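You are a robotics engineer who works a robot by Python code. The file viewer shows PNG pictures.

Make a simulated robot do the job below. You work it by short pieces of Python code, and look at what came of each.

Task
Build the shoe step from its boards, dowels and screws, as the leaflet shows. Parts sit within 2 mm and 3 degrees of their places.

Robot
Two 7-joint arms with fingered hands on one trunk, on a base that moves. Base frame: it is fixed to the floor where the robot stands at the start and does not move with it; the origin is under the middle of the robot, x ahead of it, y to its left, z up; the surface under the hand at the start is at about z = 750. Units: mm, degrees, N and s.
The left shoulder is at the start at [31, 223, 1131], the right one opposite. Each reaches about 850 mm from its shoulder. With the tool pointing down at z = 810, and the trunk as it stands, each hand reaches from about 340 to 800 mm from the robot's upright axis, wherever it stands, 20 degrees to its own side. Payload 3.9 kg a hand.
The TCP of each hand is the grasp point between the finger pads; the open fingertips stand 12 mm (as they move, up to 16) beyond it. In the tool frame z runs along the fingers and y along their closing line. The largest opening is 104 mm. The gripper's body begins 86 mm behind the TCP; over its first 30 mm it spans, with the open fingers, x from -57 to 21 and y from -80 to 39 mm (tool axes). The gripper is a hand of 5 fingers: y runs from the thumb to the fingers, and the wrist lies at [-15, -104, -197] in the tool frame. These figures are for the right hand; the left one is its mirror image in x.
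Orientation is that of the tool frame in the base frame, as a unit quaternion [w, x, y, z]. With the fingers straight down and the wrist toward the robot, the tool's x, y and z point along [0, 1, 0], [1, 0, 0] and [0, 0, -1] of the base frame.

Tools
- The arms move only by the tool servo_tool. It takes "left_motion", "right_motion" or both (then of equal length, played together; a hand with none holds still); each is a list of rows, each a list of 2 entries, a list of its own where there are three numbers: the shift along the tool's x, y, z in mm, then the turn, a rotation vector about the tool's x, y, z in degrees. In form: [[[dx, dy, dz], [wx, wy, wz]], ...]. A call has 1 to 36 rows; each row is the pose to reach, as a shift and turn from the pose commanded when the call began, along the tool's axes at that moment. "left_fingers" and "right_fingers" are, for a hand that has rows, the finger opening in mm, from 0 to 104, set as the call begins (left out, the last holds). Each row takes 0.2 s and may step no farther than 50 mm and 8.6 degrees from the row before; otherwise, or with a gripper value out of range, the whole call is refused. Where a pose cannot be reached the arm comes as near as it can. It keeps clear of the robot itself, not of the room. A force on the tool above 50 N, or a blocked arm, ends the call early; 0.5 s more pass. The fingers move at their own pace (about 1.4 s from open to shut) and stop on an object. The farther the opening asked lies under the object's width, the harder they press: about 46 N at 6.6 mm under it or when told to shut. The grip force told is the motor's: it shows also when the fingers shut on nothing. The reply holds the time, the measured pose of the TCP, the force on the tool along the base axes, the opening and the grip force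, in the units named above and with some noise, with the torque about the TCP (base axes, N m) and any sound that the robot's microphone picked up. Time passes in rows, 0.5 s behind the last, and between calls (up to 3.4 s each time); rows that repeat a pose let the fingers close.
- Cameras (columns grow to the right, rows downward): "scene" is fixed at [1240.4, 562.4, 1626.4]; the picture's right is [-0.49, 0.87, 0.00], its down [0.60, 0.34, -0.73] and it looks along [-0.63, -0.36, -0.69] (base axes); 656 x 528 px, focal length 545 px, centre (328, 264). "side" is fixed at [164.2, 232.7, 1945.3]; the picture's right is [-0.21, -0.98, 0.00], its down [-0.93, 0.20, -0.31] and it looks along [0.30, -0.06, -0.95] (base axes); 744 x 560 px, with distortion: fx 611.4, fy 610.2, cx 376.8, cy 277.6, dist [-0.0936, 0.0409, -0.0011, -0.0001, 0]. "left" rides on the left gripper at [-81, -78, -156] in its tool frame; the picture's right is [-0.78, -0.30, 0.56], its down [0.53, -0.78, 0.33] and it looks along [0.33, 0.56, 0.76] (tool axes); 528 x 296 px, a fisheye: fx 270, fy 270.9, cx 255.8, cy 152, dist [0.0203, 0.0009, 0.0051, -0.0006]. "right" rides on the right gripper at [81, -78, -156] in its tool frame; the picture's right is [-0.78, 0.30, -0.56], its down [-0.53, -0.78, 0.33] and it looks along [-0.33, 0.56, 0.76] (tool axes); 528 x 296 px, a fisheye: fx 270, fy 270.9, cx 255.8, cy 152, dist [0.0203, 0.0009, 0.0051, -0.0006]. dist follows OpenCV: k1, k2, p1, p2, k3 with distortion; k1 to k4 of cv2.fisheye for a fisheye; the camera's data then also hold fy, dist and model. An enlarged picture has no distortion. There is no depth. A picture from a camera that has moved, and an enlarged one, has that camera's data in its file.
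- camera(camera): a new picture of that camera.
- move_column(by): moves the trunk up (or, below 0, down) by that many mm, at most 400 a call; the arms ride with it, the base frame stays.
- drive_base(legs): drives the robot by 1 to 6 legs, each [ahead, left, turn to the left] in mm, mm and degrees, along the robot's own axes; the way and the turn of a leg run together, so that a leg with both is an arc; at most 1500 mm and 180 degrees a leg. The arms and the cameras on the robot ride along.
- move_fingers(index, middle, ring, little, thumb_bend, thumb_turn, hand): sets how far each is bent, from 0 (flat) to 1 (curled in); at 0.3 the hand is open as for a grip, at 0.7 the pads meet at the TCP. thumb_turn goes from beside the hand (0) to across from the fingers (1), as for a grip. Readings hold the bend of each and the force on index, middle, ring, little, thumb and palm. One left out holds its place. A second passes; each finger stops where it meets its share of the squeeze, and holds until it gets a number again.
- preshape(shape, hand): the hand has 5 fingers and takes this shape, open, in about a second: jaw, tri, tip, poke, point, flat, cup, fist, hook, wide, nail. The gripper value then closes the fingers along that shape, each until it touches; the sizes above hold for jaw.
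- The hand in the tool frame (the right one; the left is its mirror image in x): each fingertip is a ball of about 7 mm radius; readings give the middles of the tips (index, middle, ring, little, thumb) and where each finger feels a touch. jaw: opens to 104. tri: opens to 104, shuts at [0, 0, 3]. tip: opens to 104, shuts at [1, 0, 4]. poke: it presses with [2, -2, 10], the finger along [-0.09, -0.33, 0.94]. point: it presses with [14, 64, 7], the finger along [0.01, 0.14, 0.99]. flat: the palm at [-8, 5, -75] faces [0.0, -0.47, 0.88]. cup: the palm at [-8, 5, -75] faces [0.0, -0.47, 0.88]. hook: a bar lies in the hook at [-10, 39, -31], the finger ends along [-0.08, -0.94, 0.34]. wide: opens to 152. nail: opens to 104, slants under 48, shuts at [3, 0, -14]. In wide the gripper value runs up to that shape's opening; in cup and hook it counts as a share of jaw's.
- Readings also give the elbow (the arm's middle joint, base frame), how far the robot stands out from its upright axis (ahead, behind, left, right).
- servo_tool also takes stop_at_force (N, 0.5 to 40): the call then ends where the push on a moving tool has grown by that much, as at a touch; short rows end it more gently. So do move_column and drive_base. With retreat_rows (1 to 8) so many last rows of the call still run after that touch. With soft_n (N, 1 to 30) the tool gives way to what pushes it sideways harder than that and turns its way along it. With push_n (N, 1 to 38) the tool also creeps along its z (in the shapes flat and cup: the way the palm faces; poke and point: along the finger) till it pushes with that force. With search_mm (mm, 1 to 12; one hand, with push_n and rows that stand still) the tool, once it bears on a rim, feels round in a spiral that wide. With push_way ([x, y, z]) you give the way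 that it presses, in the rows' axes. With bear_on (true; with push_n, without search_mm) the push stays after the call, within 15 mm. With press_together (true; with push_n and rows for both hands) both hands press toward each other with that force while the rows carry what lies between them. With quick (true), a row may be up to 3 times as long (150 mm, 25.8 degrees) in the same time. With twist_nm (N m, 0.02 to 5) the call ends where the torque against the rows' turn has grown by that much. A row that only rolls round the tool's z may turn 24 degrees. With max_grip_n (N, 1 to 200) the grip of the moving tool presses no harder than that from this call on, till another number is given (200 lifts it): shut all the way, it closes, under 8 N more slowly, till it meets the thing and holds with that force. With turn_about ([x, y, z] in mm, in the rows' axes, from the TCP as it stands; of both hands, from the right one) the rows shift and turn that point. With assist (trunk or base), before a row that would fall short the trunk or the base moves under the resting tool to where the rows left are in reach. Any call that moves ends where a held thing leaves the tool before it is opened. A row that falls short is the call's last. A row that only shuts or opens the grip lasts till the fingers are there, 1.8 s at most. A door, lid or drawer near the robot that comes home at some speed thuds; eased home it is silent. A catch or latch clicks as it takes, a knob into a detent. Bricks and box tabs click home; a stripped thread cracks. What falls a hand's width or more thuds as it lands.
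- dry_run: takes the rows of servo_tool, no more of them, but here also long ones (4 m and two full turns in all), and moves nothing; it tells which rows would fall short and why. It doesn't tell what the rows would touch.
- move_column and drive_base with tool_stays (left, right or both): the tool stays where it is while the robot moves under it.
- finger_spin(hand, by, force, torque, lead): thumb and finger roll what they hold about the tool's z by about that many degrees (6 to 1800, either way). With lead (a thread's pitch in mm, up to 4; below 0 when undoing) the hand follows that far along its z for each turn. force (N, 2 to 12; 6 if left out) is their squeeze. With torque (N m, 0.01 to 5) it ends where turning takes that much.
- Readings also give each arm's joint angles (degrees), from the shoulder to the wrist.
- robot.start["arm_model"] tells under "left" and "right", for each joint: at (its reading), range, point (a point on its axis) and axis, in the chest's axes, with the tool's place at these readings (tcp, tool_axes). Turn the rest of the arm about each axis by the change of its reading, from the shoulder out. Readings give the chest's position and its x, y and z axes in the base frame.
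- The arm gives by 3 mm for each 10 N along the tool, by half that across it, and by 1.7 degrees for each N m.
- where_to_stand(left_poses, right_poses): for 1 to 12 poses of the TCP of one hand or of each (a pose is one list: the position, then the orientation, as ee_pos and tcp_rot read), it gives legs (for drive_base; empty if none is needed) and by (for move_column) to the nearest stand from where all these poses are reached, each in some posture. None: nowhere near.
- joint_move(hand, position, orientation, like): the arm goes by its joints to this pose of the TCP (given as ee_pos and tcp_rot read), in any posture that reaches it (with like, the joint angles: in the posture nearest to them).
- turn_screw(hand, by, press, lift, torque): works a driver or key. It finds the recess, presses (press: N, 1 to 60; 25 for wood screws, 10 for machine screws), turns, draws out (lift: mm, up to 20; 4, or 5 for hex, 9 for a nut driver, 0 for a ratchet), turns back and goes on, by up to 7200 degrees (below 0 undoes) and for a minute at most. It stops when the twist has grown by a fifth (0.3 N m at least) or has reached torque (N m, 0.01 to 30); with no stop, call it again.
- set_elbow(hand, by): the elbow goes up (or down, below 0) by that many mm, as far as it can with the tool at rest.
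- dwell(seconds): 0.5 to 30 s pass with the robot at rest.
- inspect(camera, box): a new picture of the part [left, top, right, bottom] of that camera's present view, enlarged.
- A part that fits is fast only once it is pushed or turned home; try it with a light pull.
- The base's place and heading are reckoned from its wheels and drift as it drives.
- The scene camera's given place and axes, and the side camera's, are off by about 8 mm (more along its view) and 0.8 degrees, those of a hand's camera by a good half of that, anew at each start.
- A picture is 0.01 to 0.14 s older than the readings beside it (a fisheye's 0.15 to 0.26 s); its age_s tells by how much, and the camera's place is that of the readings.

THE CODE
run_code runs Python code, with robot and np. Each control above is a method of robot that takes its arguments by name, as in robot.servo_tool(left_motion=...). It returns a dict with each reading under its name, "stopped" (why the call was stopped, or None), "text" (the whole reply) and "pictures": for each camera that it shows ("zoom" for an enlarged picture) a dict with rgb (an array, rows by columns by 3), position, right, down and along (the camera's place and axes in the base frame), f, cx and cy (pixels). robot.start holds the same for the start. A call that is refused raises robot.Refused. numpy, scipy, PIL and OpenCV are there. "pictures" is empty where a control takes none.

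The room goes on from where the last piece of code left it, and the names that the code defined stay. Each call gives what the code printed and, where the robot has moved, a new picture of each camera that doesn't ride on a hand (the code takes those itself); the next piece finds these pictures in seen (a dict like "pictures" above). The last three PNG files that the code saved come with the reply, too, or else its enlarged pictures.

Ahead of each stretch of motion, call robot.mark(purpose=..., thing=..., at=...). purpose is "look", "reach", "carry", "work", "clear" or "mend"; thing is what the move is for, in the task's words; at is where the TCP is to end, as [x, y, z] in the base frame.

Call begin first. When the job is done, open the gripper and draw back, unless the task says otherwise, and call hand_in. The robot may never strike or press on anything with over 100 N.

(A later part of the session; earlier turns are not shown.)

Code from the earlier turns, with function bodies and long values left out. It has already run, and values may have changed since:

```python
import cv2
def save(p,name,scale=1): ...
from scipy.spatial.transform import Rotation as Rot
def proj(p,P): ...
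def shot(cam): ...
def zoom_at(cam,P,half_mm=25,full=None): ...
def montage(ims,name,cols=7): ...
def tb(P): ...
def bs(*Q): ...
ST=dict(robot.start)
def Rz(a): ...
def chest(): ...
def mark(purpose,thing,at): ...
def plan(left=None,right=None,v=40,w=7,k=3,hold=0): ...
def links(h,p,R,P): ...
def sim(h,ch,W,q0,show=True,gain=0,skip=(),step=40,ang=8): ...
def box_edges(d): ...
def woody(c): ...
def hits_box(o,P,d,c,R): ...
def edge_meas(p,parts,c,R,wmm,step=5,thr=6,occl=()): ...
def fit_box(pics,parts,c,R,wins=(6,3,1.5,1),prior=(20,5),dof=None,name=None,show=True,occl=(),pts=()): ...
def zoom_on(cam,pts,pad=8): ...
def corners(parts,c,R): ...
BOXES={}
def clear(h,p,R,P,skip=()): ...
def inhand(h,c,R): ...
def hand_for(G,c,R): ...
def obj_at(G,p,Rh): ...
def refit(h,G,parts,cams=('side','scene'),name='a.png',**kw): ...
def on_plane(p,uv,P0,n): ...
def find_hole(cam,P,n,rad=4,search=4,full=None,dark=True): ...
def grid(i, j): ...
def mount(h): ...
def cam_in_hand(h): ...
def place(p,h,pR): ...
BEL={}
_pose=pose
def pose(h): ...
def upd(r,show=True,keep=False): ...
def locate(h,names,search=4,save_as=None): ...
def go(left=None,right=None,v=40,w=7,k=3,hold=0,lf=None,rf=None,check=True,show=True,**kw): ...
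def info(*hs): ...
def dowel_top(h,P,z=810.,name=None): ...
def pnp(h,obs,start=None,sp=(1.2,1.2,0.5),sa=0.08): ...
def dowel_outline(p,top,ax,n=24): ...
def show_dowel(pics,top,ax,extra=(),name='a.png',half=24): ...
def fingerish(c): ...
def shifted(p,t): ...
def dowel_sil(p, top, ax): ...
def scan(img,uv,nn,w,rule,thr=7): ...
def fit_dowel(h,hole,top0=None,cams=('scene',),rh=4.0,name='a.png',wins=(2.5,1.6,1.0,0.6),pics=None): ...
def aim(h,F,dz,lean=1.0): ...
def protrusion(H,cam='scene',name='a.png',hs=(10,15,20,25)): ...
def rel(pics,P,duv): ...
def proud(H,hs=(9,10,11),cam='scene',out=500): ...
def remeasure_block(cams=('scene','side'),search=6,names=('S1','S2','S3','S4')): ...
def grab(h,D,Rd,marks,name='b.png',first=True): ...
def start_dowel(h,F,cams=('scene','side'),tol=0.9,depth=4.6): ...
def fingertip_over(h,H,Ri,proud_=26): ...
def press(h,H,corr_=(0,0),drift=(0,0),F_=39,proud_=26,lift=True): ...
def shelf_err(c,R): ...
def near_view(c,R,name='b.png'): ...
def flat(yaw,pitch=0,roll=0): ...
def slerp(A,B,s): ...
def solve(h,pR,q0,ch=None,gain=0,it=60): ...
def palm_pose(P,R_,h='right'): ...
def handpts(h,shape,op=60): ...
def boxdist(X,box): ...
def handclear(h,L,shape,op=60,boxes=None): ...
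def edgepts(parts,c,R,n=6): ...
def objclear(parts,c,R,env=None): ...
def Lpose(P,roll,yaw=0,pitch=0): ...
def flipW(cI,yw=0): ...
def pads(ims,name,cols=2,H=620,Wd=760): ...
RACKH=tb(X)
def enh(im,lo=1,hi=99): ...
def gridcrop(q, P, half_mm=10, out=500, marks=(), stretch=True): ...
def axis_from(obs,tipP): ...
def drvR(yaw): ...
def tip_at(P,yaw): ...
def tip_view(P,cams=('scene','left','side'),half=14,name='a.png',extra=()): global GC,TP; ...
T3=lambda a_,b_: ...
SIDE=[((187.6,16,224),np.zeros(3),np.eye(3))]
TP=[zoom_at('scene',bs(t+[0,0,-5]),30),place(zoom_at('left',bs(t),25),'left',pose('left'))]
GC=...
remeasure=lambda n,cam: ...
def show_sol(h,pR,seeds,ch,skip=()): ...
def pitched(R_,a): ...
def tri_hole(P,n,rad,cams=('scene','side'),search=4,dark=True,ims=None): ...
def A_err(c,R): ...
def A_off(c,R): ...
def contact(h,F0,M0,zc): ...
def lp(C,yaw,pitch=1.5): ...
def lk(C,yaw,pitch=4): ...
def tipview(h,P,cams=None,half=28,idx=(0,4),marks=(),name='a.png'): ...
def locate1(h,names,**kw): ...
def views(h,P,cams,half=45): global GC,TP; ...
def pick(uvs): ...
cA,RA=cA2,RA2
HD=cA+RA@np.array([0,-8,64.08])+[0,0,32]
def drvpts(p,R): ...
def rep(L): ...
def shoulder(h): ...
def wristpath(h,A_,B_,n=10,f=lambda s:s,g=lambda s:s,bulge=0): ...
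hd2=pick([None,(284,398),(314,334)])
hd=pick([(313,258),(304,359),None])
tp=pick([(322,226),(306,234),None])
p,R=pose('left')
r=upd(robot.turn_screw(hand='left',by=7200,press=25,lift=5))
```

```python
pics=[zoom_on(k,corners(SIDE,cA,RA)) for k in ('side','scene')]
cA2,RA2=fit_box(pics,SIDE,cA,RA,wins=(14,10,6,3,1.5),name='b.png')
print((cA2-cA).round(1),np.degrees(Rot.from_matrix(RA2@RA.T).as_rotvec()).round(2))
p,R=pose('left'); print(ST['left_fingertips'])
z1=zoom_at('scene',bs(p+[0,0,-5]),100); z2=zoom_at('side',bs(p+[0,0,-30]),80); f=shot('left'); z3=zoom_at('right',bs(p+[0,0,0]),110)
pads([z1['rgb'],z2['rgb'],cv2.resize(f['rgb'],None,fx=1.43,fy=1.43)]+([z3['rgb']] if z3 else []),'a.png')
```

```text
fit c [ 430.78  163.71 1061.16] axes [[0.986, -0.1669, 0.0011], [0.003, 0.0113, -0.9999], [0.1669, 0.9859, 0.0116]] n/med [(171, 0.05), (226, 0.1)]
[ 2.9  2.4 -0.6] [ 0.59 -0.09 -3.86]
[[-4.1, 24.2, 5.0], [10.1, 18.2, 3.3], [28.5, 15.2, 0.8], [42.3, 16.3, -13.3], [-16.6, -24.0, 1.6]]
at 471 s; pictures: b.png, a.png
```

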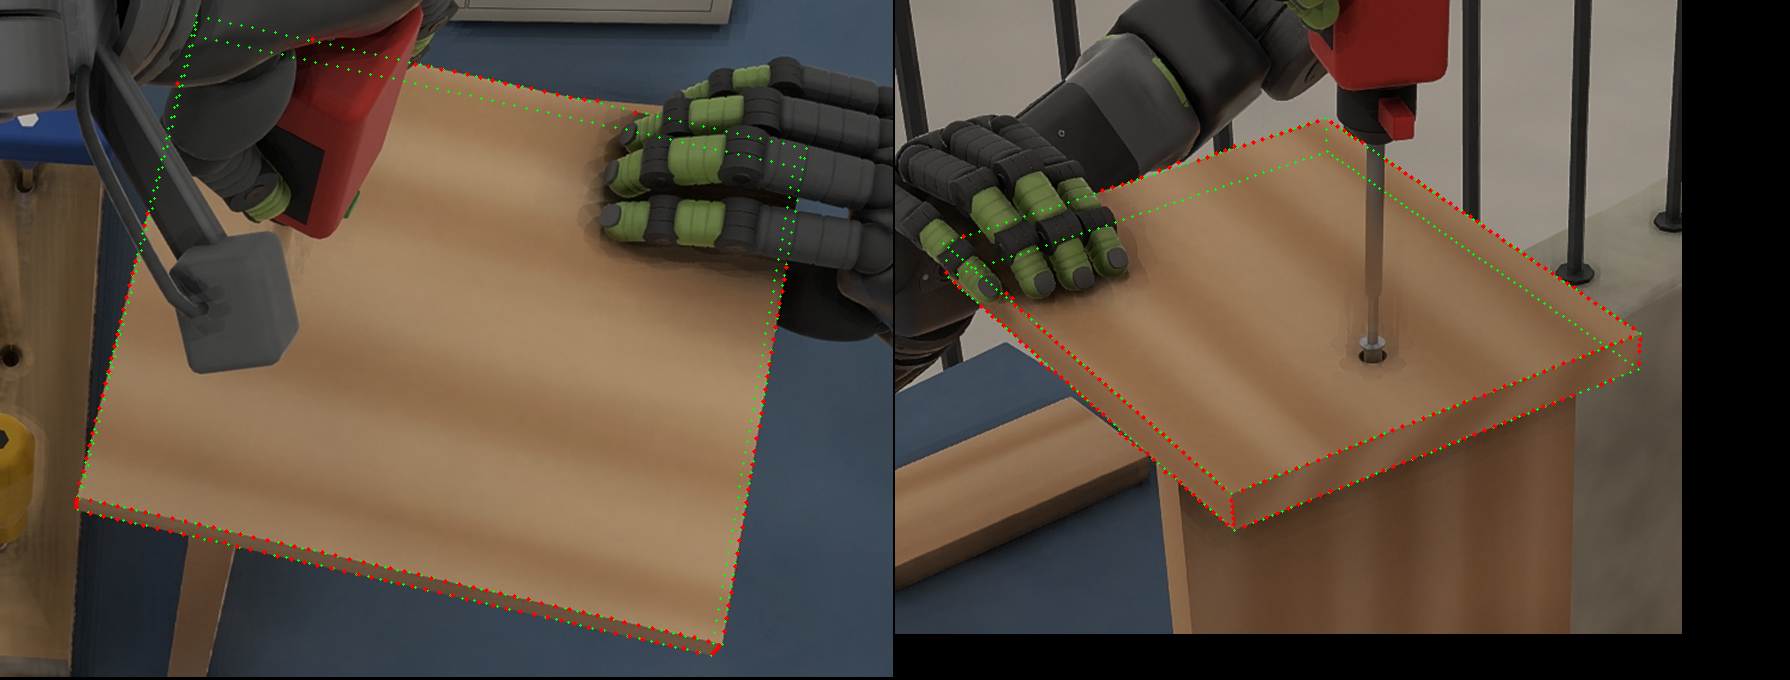

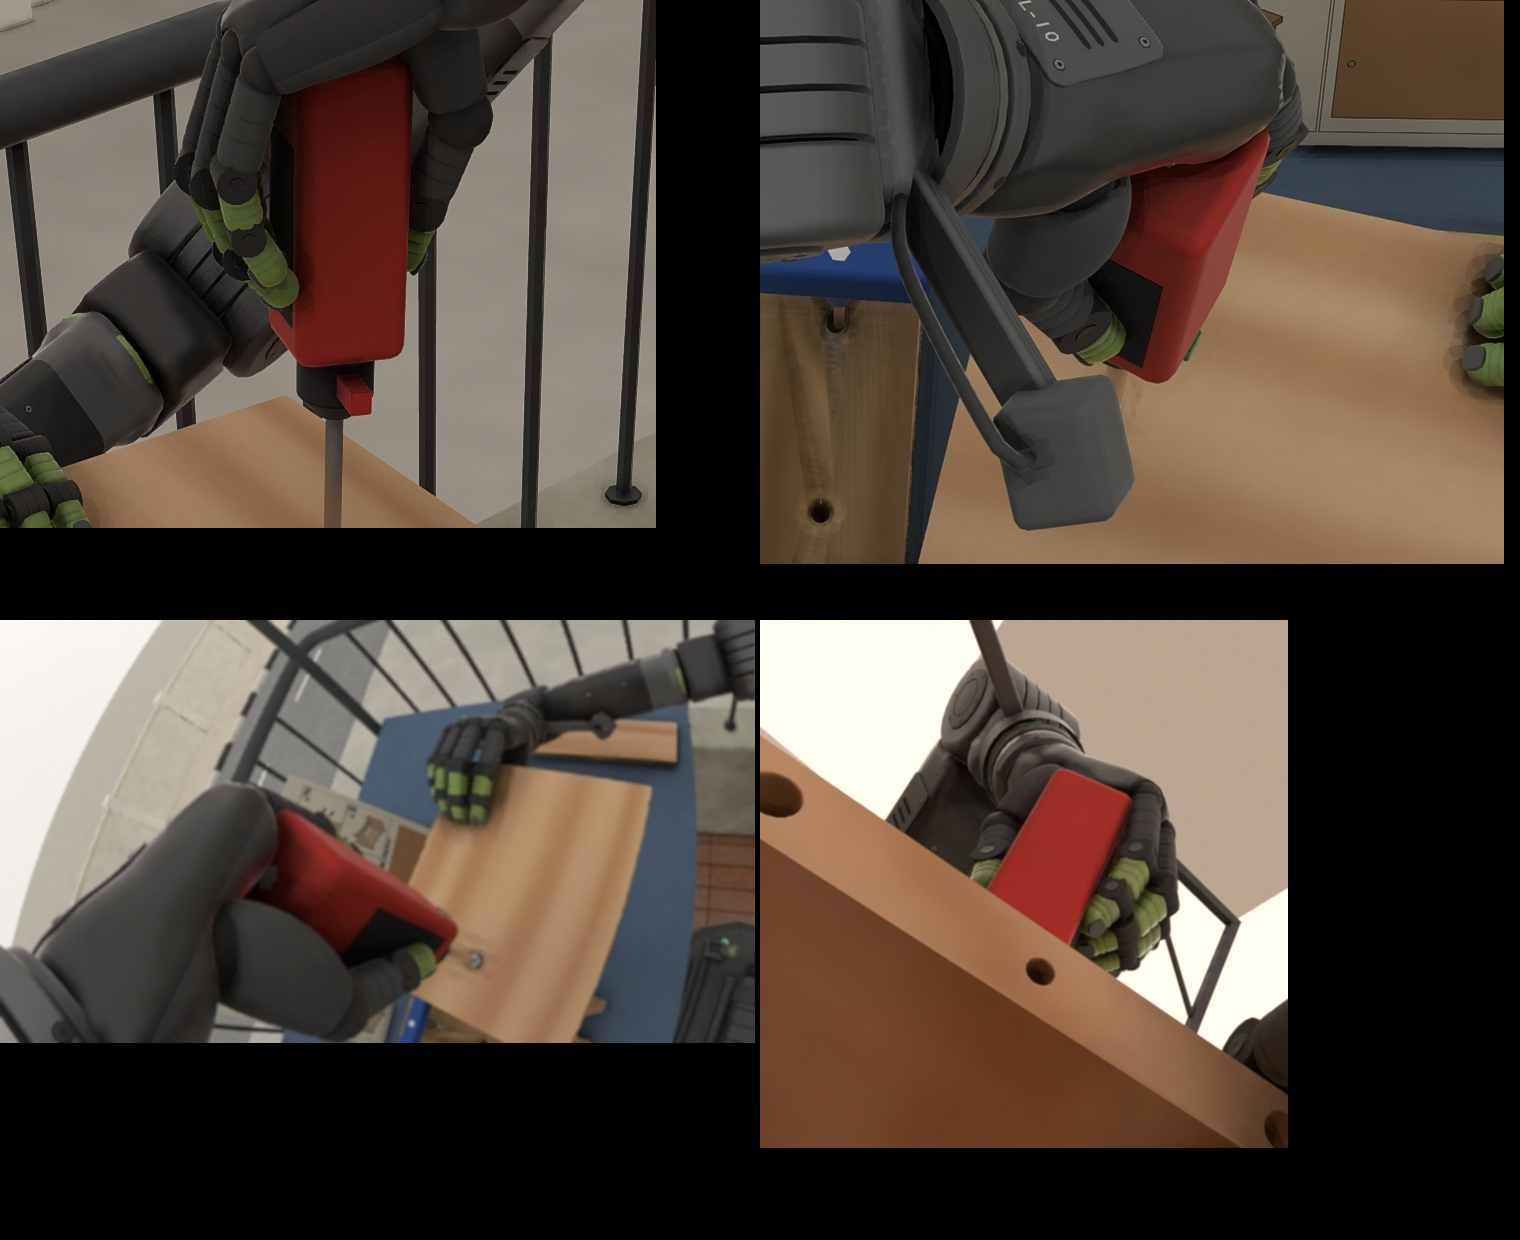

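```python
cA,RA=cA2,RA2; HOLE=cA+RA@np.array([0,-8,64.08])
def head_h(name='a.png',HOLE_=None):
    H=HOLE if HOLE_ is None else HOLE_
    views('left',H+[0,0,3],('scene',),12); im=GC[0][0].copy(); u0=GC[0][1]((0,0)); u1=GC[0][1]((600,600))
    for k in range(0,9,2):
        u=(proj(TP[0],bs(H+[0,0,k]))[0]-u0)/(u1-u0)*600
        for dx in(-190,170): cv2.line(im,(int(u[0]+dx),int(u[1])),(int(u[0]+dx+20),int(u[1])),(0,255,0),1)
        cv2.putText(im,str(k),(int(u[0]+195),int(u[1]+4)),cv2.FONT_HERSHEY_SIMPLEX,0.45,(0,255,0),1)
    return im
im0=head_h()
p,R=pose('left'); P0=p.copy(); mark('work','screw',p-[0,0,7])
go(left=[(p+[0,0,-9.5],R)],v=2.5,k=1,hold=5)
print(ST['left_fingertips'],ST['left_bend']); info('right')
montage([im0,head_h()],'a.png',2)
```

```text
t=473.1  {'left_mean force': [0.97, 1.36, 12.95], 'right_mean force': [-2.58, -0.56, -0.18], 'right_touch': [[6.2, 5.0, 5.1], [-13.0, 4.5, 3.5], [-26.2, 3.8, -0.4], [-38.8, 3.9, -13.4], [-0.5, -10.9, 2.4]]}
left p [ 435.8  225.6 1211.3] read-p [-0.5  1.   9.3] dR [-0.4 -0.2 -0.3] F [ 2.   1.  13.8] M [ 0.14 -0.13  0.39] gap 23.9 grip 46.0 ff [44.8, 13.3, 0.0, 0.0, 59.7, 0.1] q [83, 31, -53, 117, 73, -90, 35] elb [ 375.  580. 1244.]
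[[-4.1, 24.2, 5.0], [10.1, 18.2, 3.3], [28.5, 15.2, 0.8], [42.3, 16.3, -13.3], [-16.3, -23.8, 1.0]] [0.56, 0.62, 0.64, 0.65, 0.55, 0.92]
right p [ 474.6   98.6 1063.7] read-p [0. 0. 0.] dR [0. 0. 0.] F [-2.9 -1.5  0.1] M [-0.04 -0.21  0.  ] gap 3.4 grip 46.2 ff [23.6, 11.2, 5.6, 3.6, 44.3, 0.1] q [35, 23, -36, 57, -14, 87, 74] elb [ 175. -118. 1030.]
at 473 s; pictures: scene, side, a.png
```

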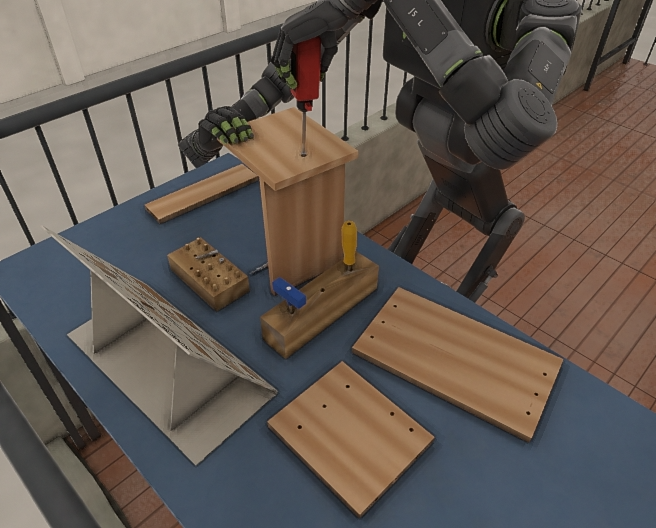

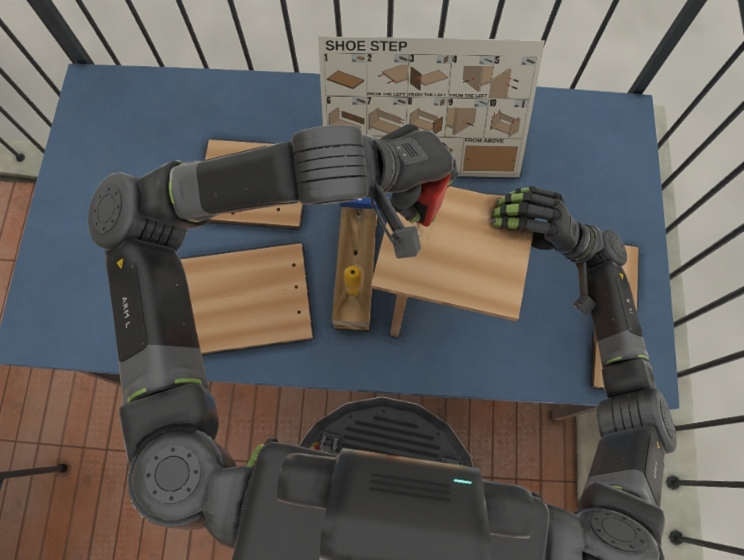

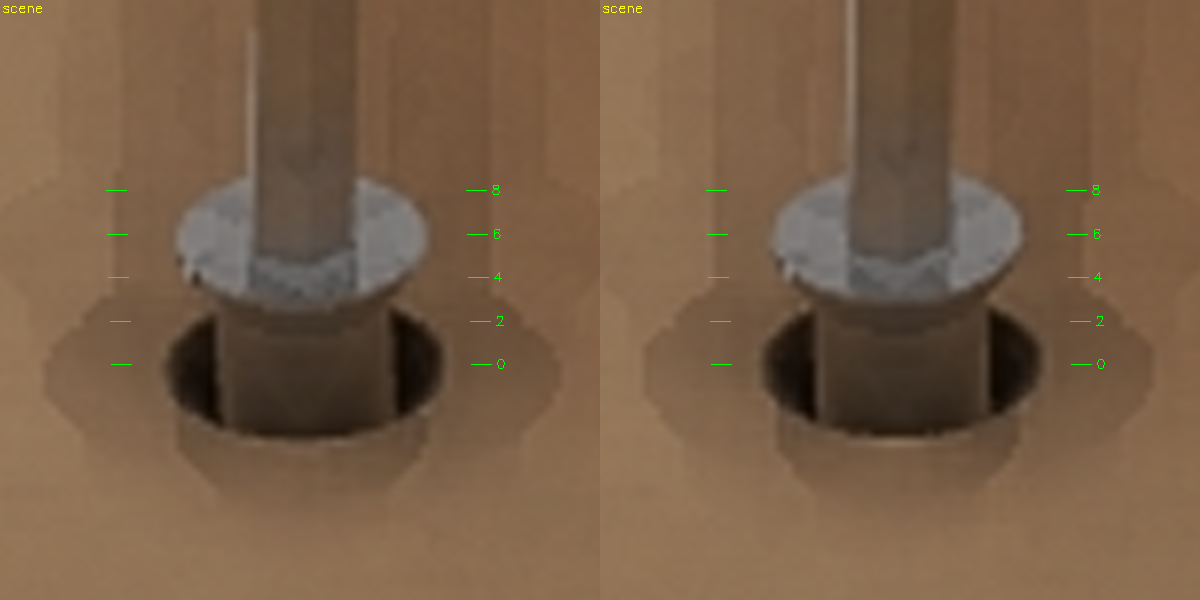

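```python
p,R=pose('left')
go(left=[(p+[0,0,-4.0],R)],v=2,k=1,hold=6)
print(ST['left_fingertips'],ST['left_bend']); info('right')
save(head_h(),'a.png')
```

```text
t=474.8  {'left_mean force': [2.02, 0.81, 19.27], 'right_mean force': [-2.54, -0.26, 0.07], 'right_touch': [[6.4, 4.4, 3.2], [-11.5, 4.4, 3.7], [-27.3, 3.7, -0.2], [-37.9, 4.0, -14.0], [-0.3, -11.1, 1.6]]}
left p [ 435.8  225.6 1207.3] read-p [-0.6  1.3 13. ] dR [-0.4 -0.2  0.2] F [ 2.1  1.4 18.8] M [ 0.19 -0.03  0.62] gap 24.0 grip 46.3 ff [48.1, 13.3, 0.0, 0.1, 61.9, 0.3] q [83, 32, -53, 117, 73, -91, 35] elb [ 371.  580. 1243.]
[[-4.1, 24.2, 5.0], [10.1, 18.2, 3.3], [28.5, 15.2, 0.8], [42.3, 16.3, -13.3], [-16.3, -23.8, 1.0]] [0.56, 0.62, 0.64, 0.65, 0.55, 0.92]
right p [ 474.8   98.6 1063.8] read-p [0. 0. 0.] dR [0. 0. 0.] F [-2.6 -2.   0.5] M [ 0.07 -0.16 -0.01] gap 3.6 grip 45.9 ff [23.6, 12.1, 5.7, 1.2, 44.2, 0.1] q [35, 23, -36, 57, -14, 87, 74] elb [ 175. -118. 1030.]
at 475 s; pictures: scene, side, a.png
```

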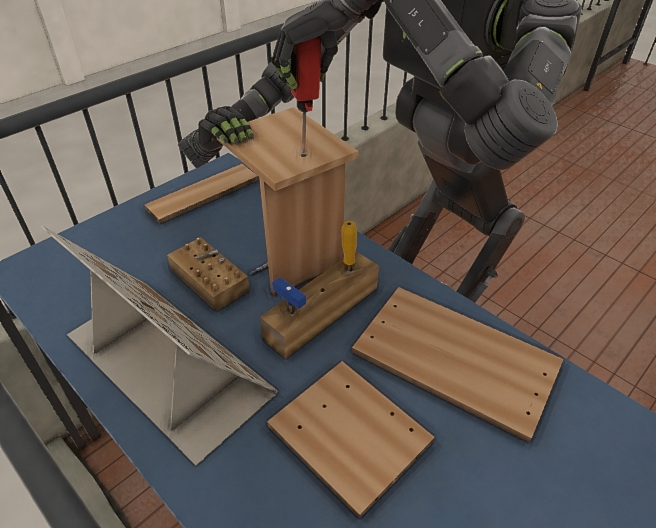

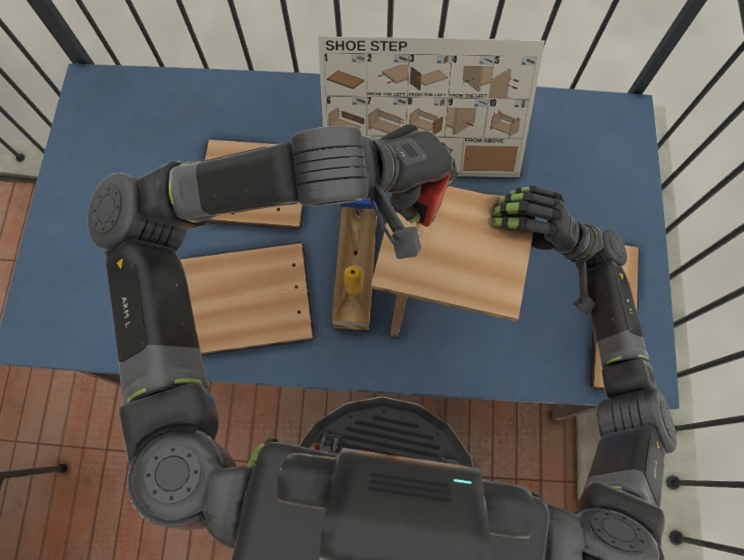

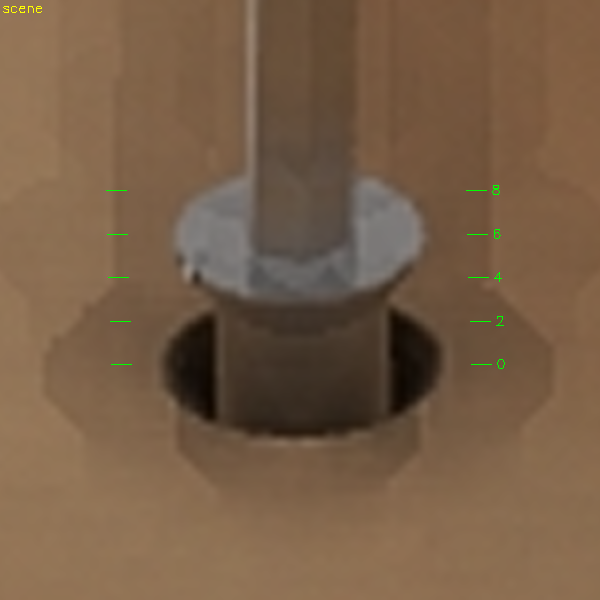

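```python
def step(d,hold=6):
    p,R=pose('left'); go(left=[(p+[0,0,-d],R)],v=2.5,k=1,hold=hold,show=False); pm,_=_pose('left')
    print('t',ST['time_s'],'z %.1f'%pm[2],'F',np.round(ST['left_mean force'],1),'M',tb(ST['left_moment']).round(2),'tips',[ST['left_fingertips'][i] for i in(0,1,4)],'ff',ST['left_finger forces'],'rightF',np.round(ST['right_mean force'],1),ST['reply']['stopped'])
step(5.5)
save(head_h(),'a.png')
```

```text
t 476.7 z 1220.2 F [ 2.8  1.6 28.7] M [0.3  0.15 0.92] tips [[-3.0, 24.1, 5.2], [10.1, 18.2, 3.3], [-17.5, -23.7, 0.6]] ff [53.3, 13.2, 0.1, 0.0, 67.8, 0.5] rightF [-1.8 -1.6  0.3] None
at 477 s; pictures: scene, side, a.png
```

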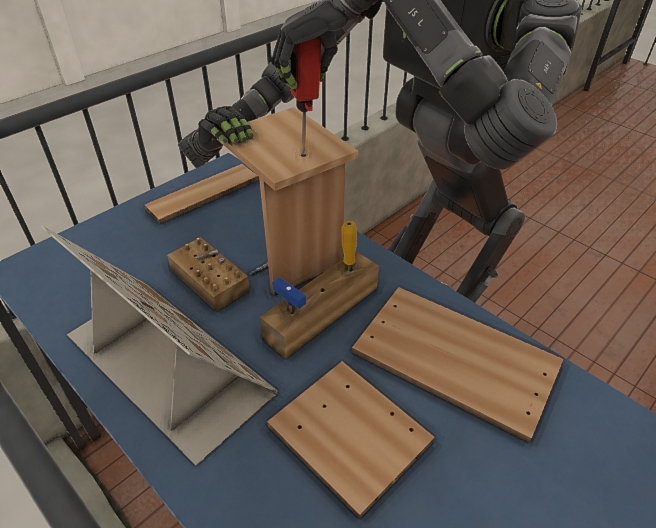

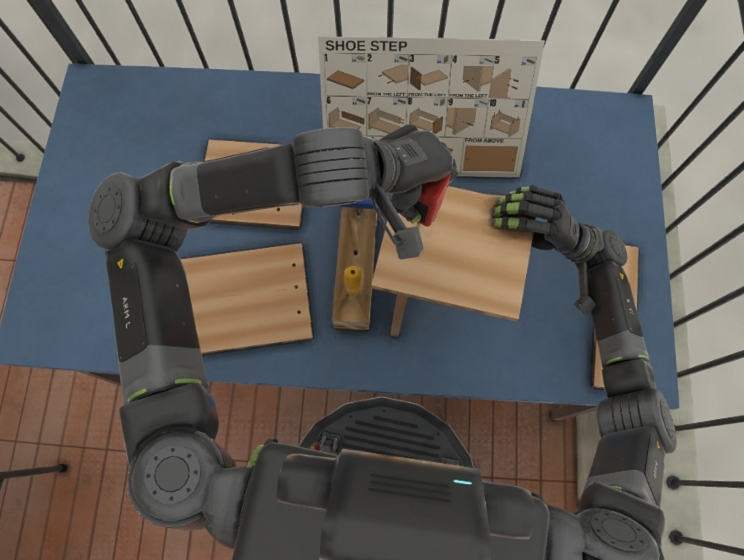

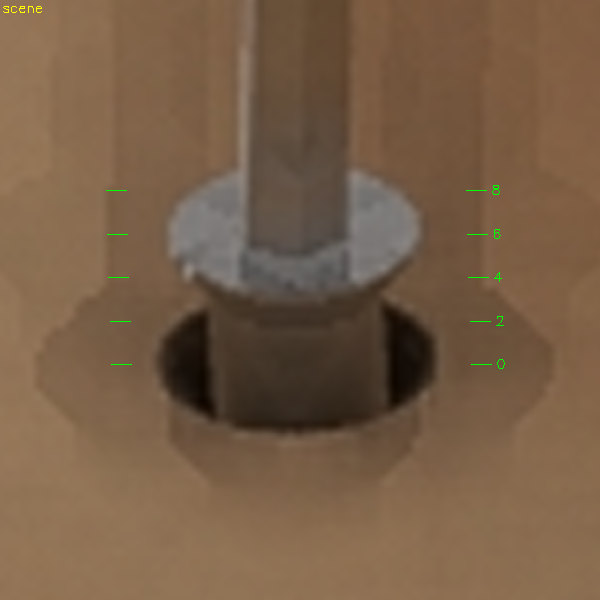

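```python
step(3.0)
save(head_h(),'a.png')
```

```text
t 478.8 z 1216.0 F [ 4.   2.  29.9] M [-0.01  0.31  1.11] tips [[-3.2, 24.8, 3.7], [10.1, 18.2, 3.3], [-17.5, -23.7, 0.6]] ff [66.1, 12.7, 0.1, 0.0, 79.0, 1.0] rightF [-5.  -1.5  0.2] None
at 479 s; pictures: scene, side, a.png
```

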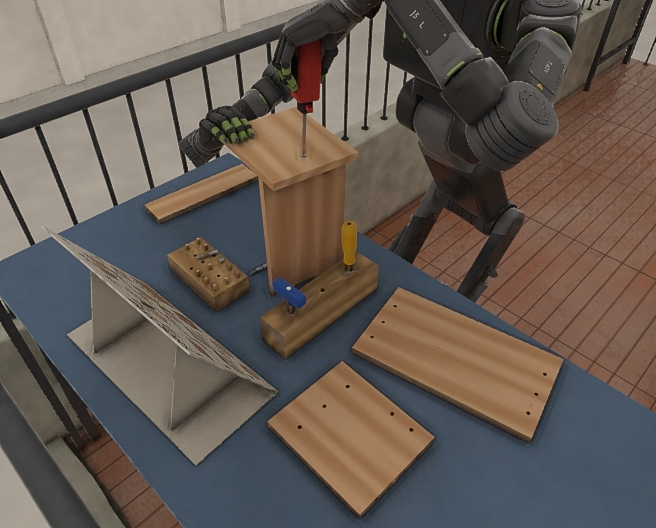

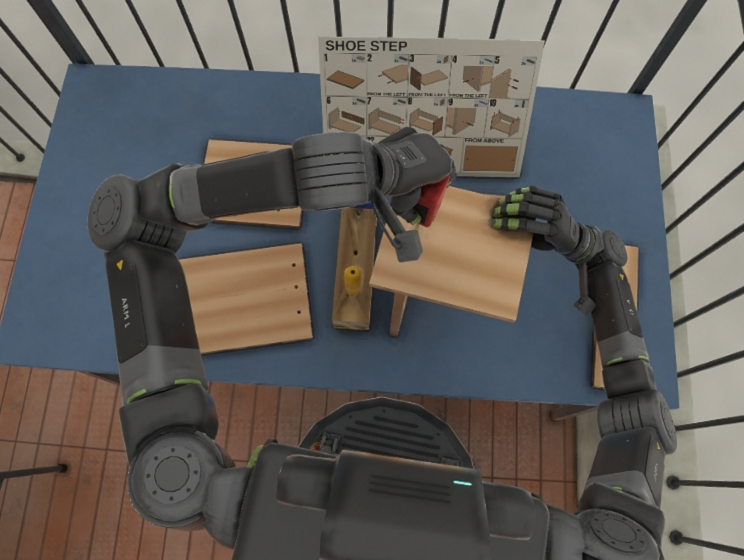

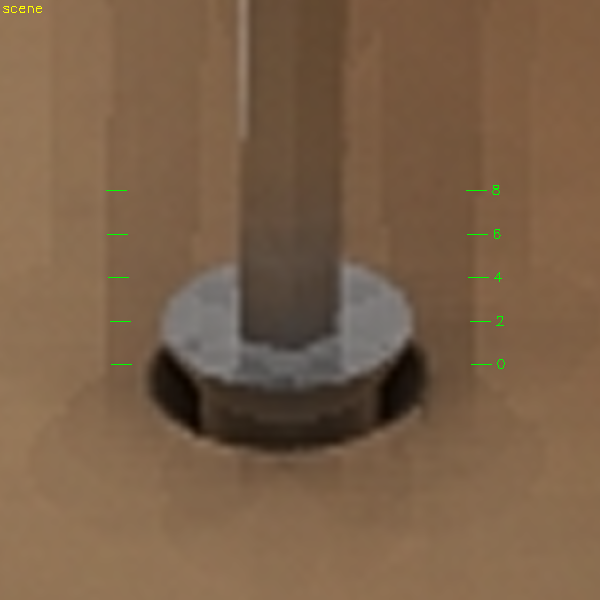

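```python
step(4.0,7)
save(head_h(),'a.png')
```

```text
t 481.1 z 1214.3 F [ 2.2  2.1 30.1] M [ 0.32 -0.15  0.87] tips [[-3.2, 25.1, 5.3], [10.1, 18.2, 3.3], [-17.5, -23.7, 0.6]] ff [57.9, 14.0, 0.0, 0.0, 74.0, 1.1] rightF [-5.1 -0.5  0. ] None
at 481 s; pictures: scene, side, a.png
```

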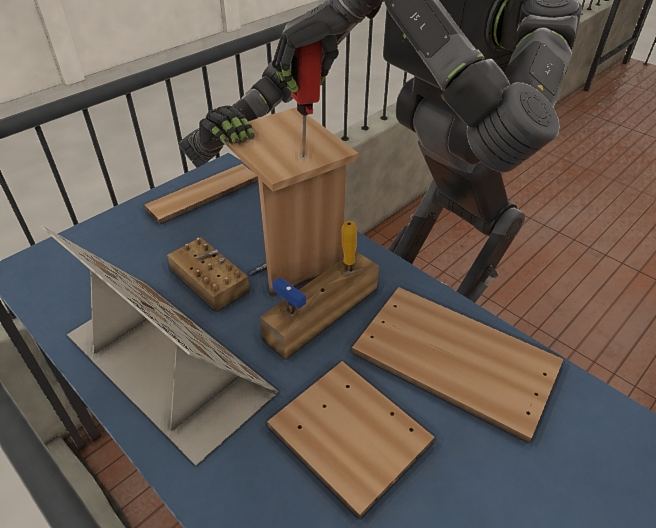

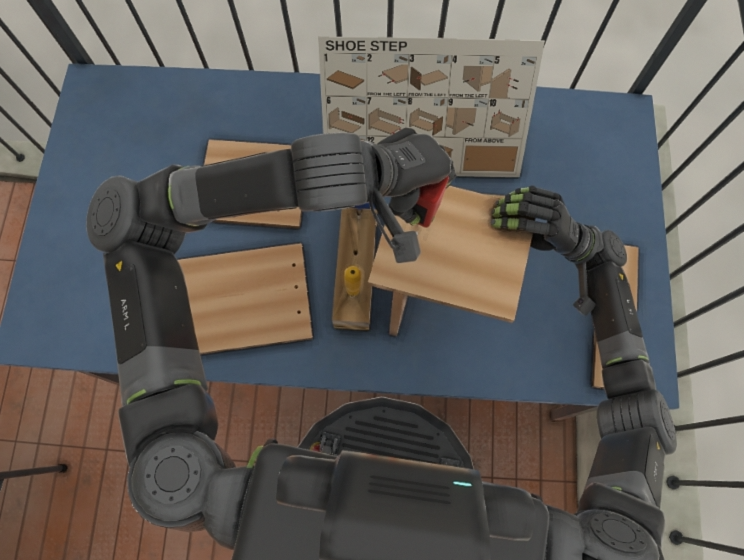

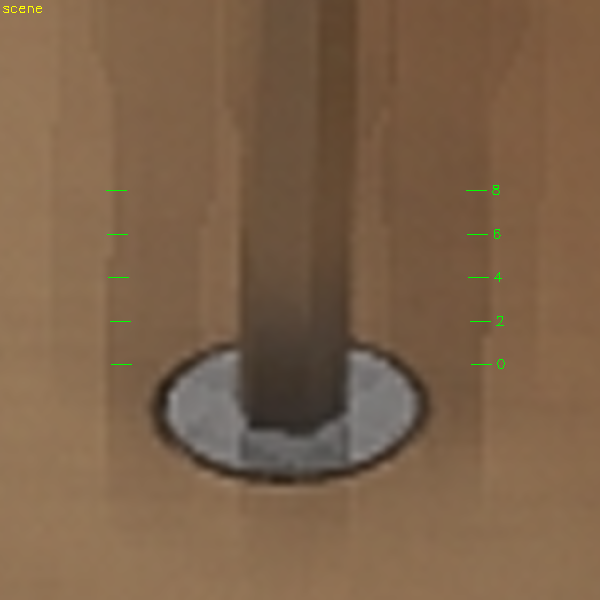

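```python
im0=head_h()
step(4.0,6)
montage([im0,head_h()],'a.png',2); print(ST['reply'].get('heard'))
```

```text
t 484.0 z 1214.1 F [ 2.9  2.5 36.5] M [-0.01  0.05  1.25] tips [[-3.2, 25.1, 5.3], [10.1, 18.2, 3.3], [-17.0, -23.8, 1.2]] ff [67.4, 13.7, 0.1, 0.0, 82.8, 1.5] rightF [-6.2 -2.   0. ] None
None
at 484 s; pictures: scene, side, a.png
```

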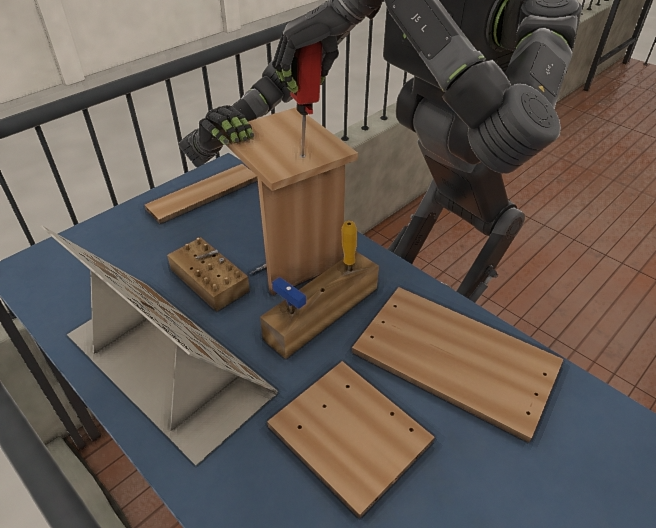

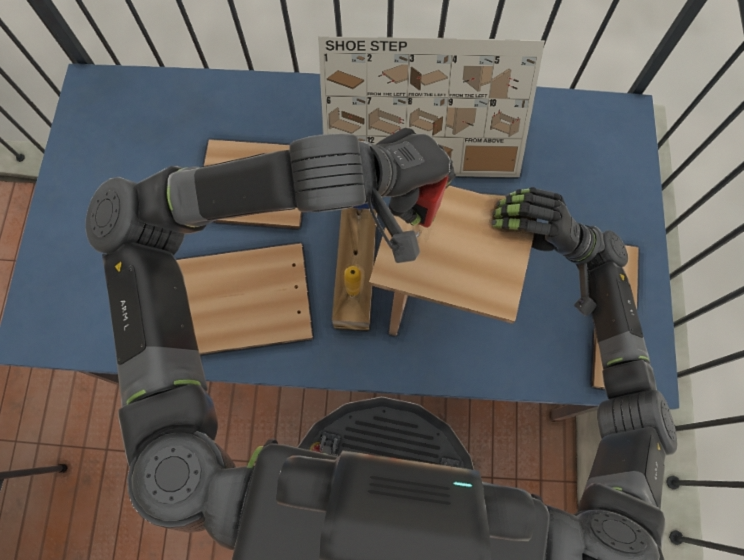

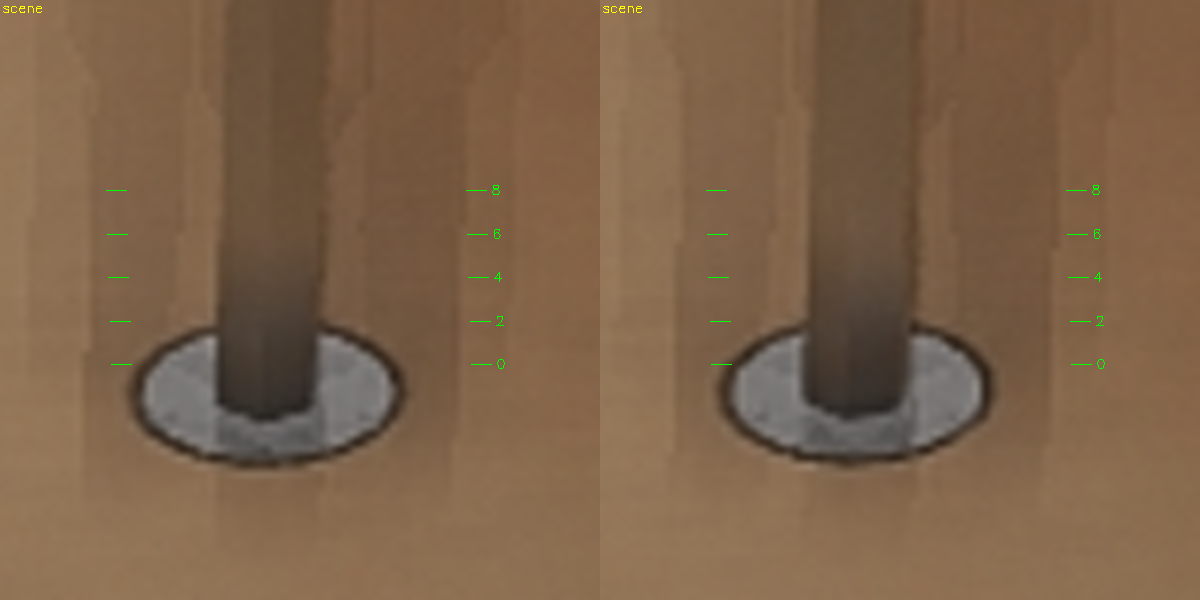

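```python
p,R=pose('left'); pm,Rm=_pose('left'); print((pm-p).round(1))
pics=[zoom_on(k,corners(SIDE,cA,RA)) for k in ('side','scene')]
cA,RA=fit_box(pics,SIDE,cA,RA,wins=(10,6,3,1.5)); HOLE=cA+RA@np.array([0,-8,64.08]); print(HOLE)
p0=np.r_[p[:2],pm[2]-1.5]; ax0=np.r_[HOLE[:2],0]
def about(pR,a,dz): return (ax0+Rz(a)@(pR[0]-ax0)+[0,0,dz],Rz(a)@pR[1])
mark('clear','screw',p0+[0,0,28])
go(left=[about((p0,R),1,0),about((p0,R),9,2),about((p0,R),10,30)],v=7,w=4,k=2,hold=2)
print(ST['left_fingertips']); info('right')
BEL.pop('left',None); p,R=pose('left')
views('left',HOLE+[0,0,14],('left','scene','side'),26); montage([g[0] for g in GC],'a.png',3)
```

```text
[-0.5  2.8 23.3]
fit c [ 430.51  163.86 1061.09] axes [[0.9781, -0.2083, 0.0011], [0.003, 0.0088, -1.0], [0.2083, 0.978, 0.0092]] n/med [(167, 0.05), (210, 0.1)]
[ 443.83  226.46 1069.69]
t=487.1  {'left_mean force': [0.16, 0.07, -3.29], 'right_mean force': [-0.89, -0.12, 0.19], 'right_touch': [[6.4, 5.7, 3.6], [-13.6, 5.4, 3.9], [-27.1, 4.3, 0.9], [-39.8, 3.1, -12.8], [0.3, -11.0, 2.5]]}
left p [ 436.1  224.2 1242.6] read-p [-0.8  1.8  2.1] dR [ 0.   0.3 -1. ] F [ 0.1 -0.5 -3.4] M [ 0.03 -0.06  0.01] gap 24.0 grip 45.9 ff [40.9, 12.2, 0.0, 0.0, 54.4, 0.1] q [87, 29, -53, 116, 72, -97, 45] elb [ 380.  565. 1266.]
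[[-4.5, 25.3, 4.9], [10.6, 18.6, 2.5], [28.5, 15.2, 0.8], [42.3, 16.3, -13.3], [-16.2, -23.6, 1.4]]
right p [ 476.2   98.1 1063.7] read-p [0. 0. 0.] dR [0. 0. 0.] F [0. 0. 0.] M [ 0.01 -0.14  0.09] gap 3.8 grip 46.6 ff [24.7, 13.6, 5.7, 0.3, 44.0, 0.0] q [36, 23, -36, 57, -14, 87, 74] elb [ 174. -120. 1029.]
at 487 s; pictures: scene, side, a.png
```

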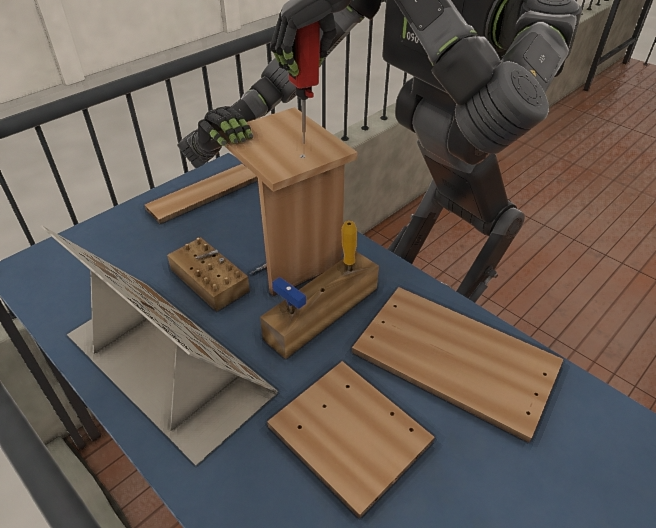

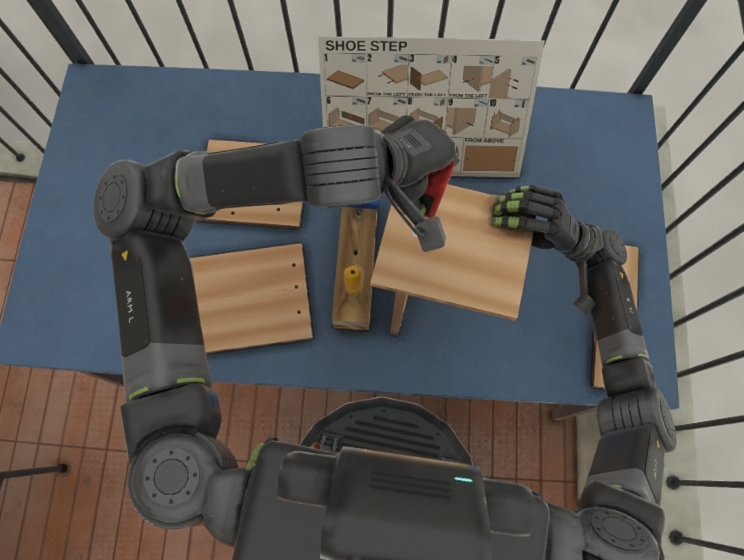

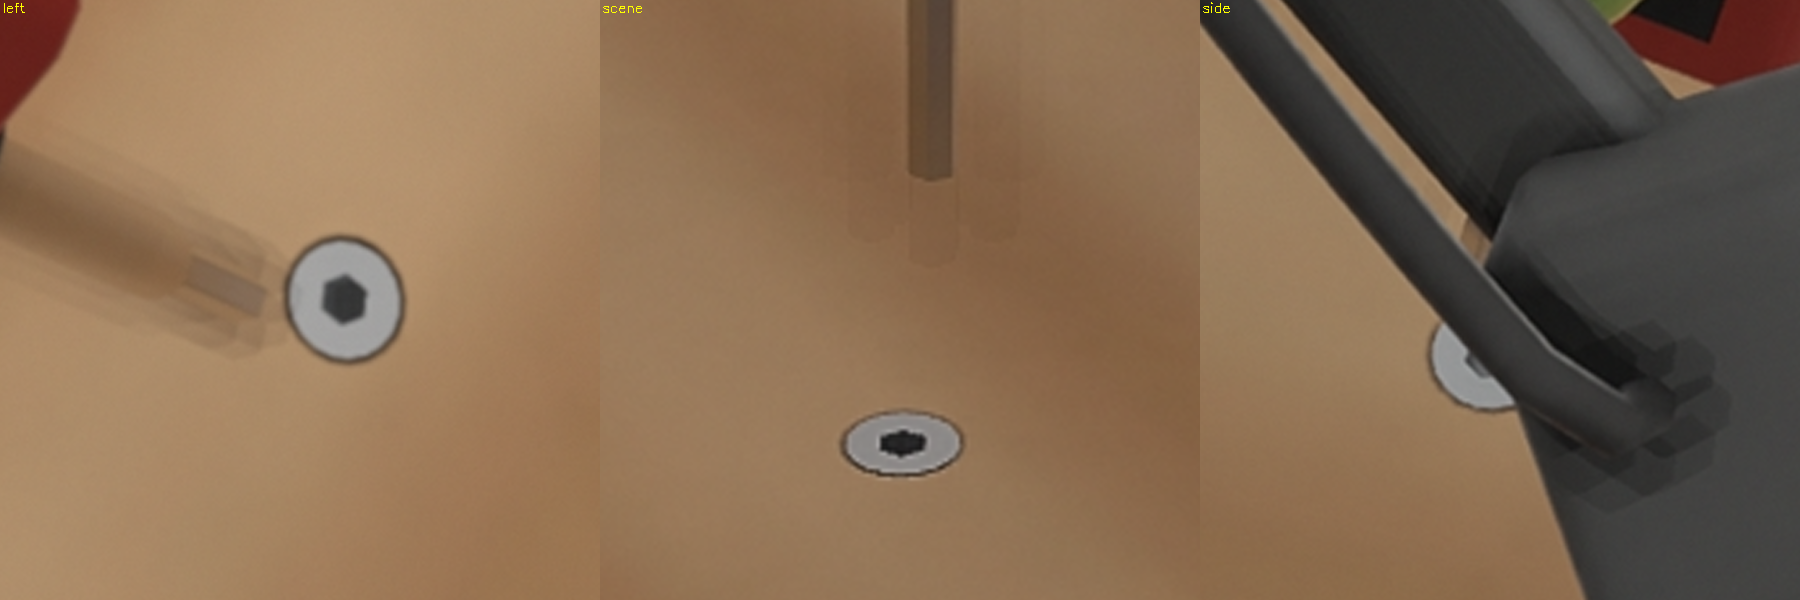

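```python
hd=pick([(345,299),(303,443),None]); tp=pick([(248,300),(331,174),None]); tp=tp+(HOLE-hd)*[1,1,0]*0
TIP=R.T@(tp-p); print('TIP',TIP,'hand z',R[:,2],'yaw',np.degrees(np.arctan2(R[1,1],R[0,1])))
cS=cA+RA@np.array([0,159.5,64.08]); RS=RA.copy(); BOXES['A']=(BOXES['A'][0],cA,RA); BOXES['shelf']=(BOXES['shelf'][0],cS,RS)
print(corners(SIDE,cA,RA).round(0))
q0=np.array(ST['left_joint angles'])
for dy in(-5,-10,-15):
    Rr_=Rz(dy)@R; T=lambda P:(np.array(P,float)-Rr_@TIP,Rr_)
    W=[T((470,290,1105)),T((494,334,1075)),T((497,334,960)),T(RACKH+[0,0,10]),T(RACKH+[0,0,-62])]
    q,log=sim('left',chest(),[pose('left')]+W,q0,skip=('rack',)); print(handclear('left',plan(left=W,v=25)['left'],'jaw',26))
```

```text
[ 444.77  225.97 1069.76] [0.97, 0.97]
[ 442.38  228.34 1096.41] [0.72, 0.72]
TIP [  4.95  -5.02 148.31] hand z [ 0.05 -0.03 -1.  ] yaw -42.14439378758948
[[ 315.   74. 1068.]
 [ 499.   35. 1068.]
 [ 362.  293. 1070.]
 [ 546.  254. 1070.]
 [ 315.   74. 1052.]
 [ 499.   35. 1052.]
 [ 362.  293. 1054.]
 [ 546.  254. 1054.]]
  [ 463.  288. 1253.] [ 85  38 -47 113  79 -94  29] err 0.0 elbow [ 357.  617. 1257.] clear (218, 'hand', 'A')
  [ 487.  332. 1223.] [ 78  46 -46 113  79 -89  21] err 0.0 elbow [ 332.  654. 1234.] clear (203, 'hand', 'A')
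  [ 490.  332. 1108.] [ 63  50 -50 118  68 -76  20] err 0.0 elbow [ 300.  677. 1179.] clear (98, 'hand', 'A')
  [489. 329. 979.] [ 48  51 -56 116  54 -61  18] err 0.0 elbow [ 268.  682. 1128.] clear (29, 'hand', 'A')
  [489. 329. 907.] [ 41  49 -59 110  47 -52  17] err 0.0 elbow [ 254.  677. 1102.] clear (22, 'cam', 'A')
[162, 164, 166, 164, 157, 144, 128, 106, 84, 64, 48, 39, 27, 24, 30, 29, 37, 55, 62, 62]
  [ 463.  289. 1253.] [ 84  39 -47 112  82 -92  24] err 0.0 elbow [ 356.  619. 1253.] clear (218, 'hand', 'A')
  [ 487.  333. 1223.] [ 78  46 -45 111  82 -88  15] err 0.0 elbow [ 331.  655. 1231.] clear (203, 'hand', 'A')
  [ 490.  333. 1108.] [ 62  50 -49 117  72 -75  13] err 0.0 elbow [ 299.  677. 1176.] clear (98, 'hand', 'A')
  [489. 330. 979.] [ 47  51 -55 114  59 -60  10] err 0.0 elbow [ 267.  683. 1126.] clear (28, 'hand', 'A')
  [489. 330. 907.] [ 40  49 -58 108  53 -51   7] err 0.0 elbow [ 253.  677. 1101.] clear (34, 'cam', 'A')
[162, 164, 166, 164, 157, 144, 128, 106, 84, 64, 48, 38, 25, 22, 28, 28, 37, 54, 60, 60]
  [ 463.  290. 1253.] [ 83  39 -46 110  84 -91  18] err 0.0 elbow [ 355.  620. 1250.] clear (218, 'hand', 'A')
  [ 487.  334. 1223.] [ 77  46 -44 109  85 -88   9] err 0.0 elbow [ 331.  654. 1229.] clear (203, 'hand', 'A')
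  [ 490.  334. 1108.] [ 61  50 -47 115  76 -75   6] err 0.0 elbow [ 299.  677. 1174.] clear (97, 'hand', 'A')
  [489. 331. 979.] [ 47  50 -53 112  64 -60   2] err 0.0 elbow [ 267.  682. 1125.] clear (27, 'hand', 'A')
  [489. 331. 907.] [ 40  49 -56 107  59 -51  -2] err 0.0 elbow [ 253.  676. 1099.] clear (34, 'hand', 'A')
[162, 164, 166, 164, 157, 145, 128, 106, 84, 64, 47, 38, 24, 21, 27, 28, 36, 54, 58, 58]
at 487 s; pictures: none, as the robot has not moved
```

```python
Rr_=Rz(-8)@R; T=lambda P:(np.array(P,float)-Rr_@TIP,Rr_)
mark('carry','electric driver',T(RACKH+[0,0,-62])[0])
W=[T((462,275,1112)),T((494,338,1085)),T((498,338,960)),T(RACKH+[0,0,14])]
go(left=W,v=30,k=3,hold=2); info('right')
BEL.pop('left',None); p,R=pose('left'); tp=p+R@TIP
views('left',RACKH+[0,0,35],('left','scene','side'),55)
def dots(pts):
    ims=[]
    for q,g in zip(TP,GC):
        im=g[0].copy(); u0=g[1]((0,0)); u1=g[1]((600,600))
        for X,col in pts:
            u=(proj(q,bs(X))[0]-u0)/(u1-u0)*600; cv2.circle(im,(int(round(u[0])),int(round(u[1]))),2,col,-1)
        ims.append(im)
    return ims
montage(dots([(RACKH+[0,0,k],(0,255,0)) for k in range(0,101,20)]+[(tp,(255,0,0))]),'a.png',3)
```

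```text
t=490.9  {'left_mean force': [0.22, -0.08, -3.16], 'right_mean force': [-0.82, -0.75, 0.86], 'right_touch': [[6.0, 5.3, 3.8], [-12.7, 4.7, 3.8], [-28.8, 4.9, -0.3], None, [-0.6, -10.7, 1.7]]}
left p [488.9 329.6 982.6] read-p [ 0.1 -1.3 -3.8] dR [-0.1  0.2  0.1] F [-0.5  0.1 -2.8] M [ 0.04 -0.02 -0.01] gap 23.8 grip 46.0 ff [39.3, 10.1, 0.0, 0.1, 50.4, 0.1] q [47, 50, -54, 115, 57, -61, 13] elb [ 267.  678. 1127.]
right p [ 476.2   98.5 1063.7] read-p [0. 0. 0.] dR [0. 0. 0.] F [ 0.  -0.4  0.4] M [ 0.03 -0.13  0.04] gap 3.8 grip 46.2 ff [25.0, 14.0, 4.5, 0.2, 43.0, 0.0] q [36, 23, -36, 56, -14, 87, 74] elb [ 179. -115. 1029.]
at 491 s; pictures: scene, side, a.png
```

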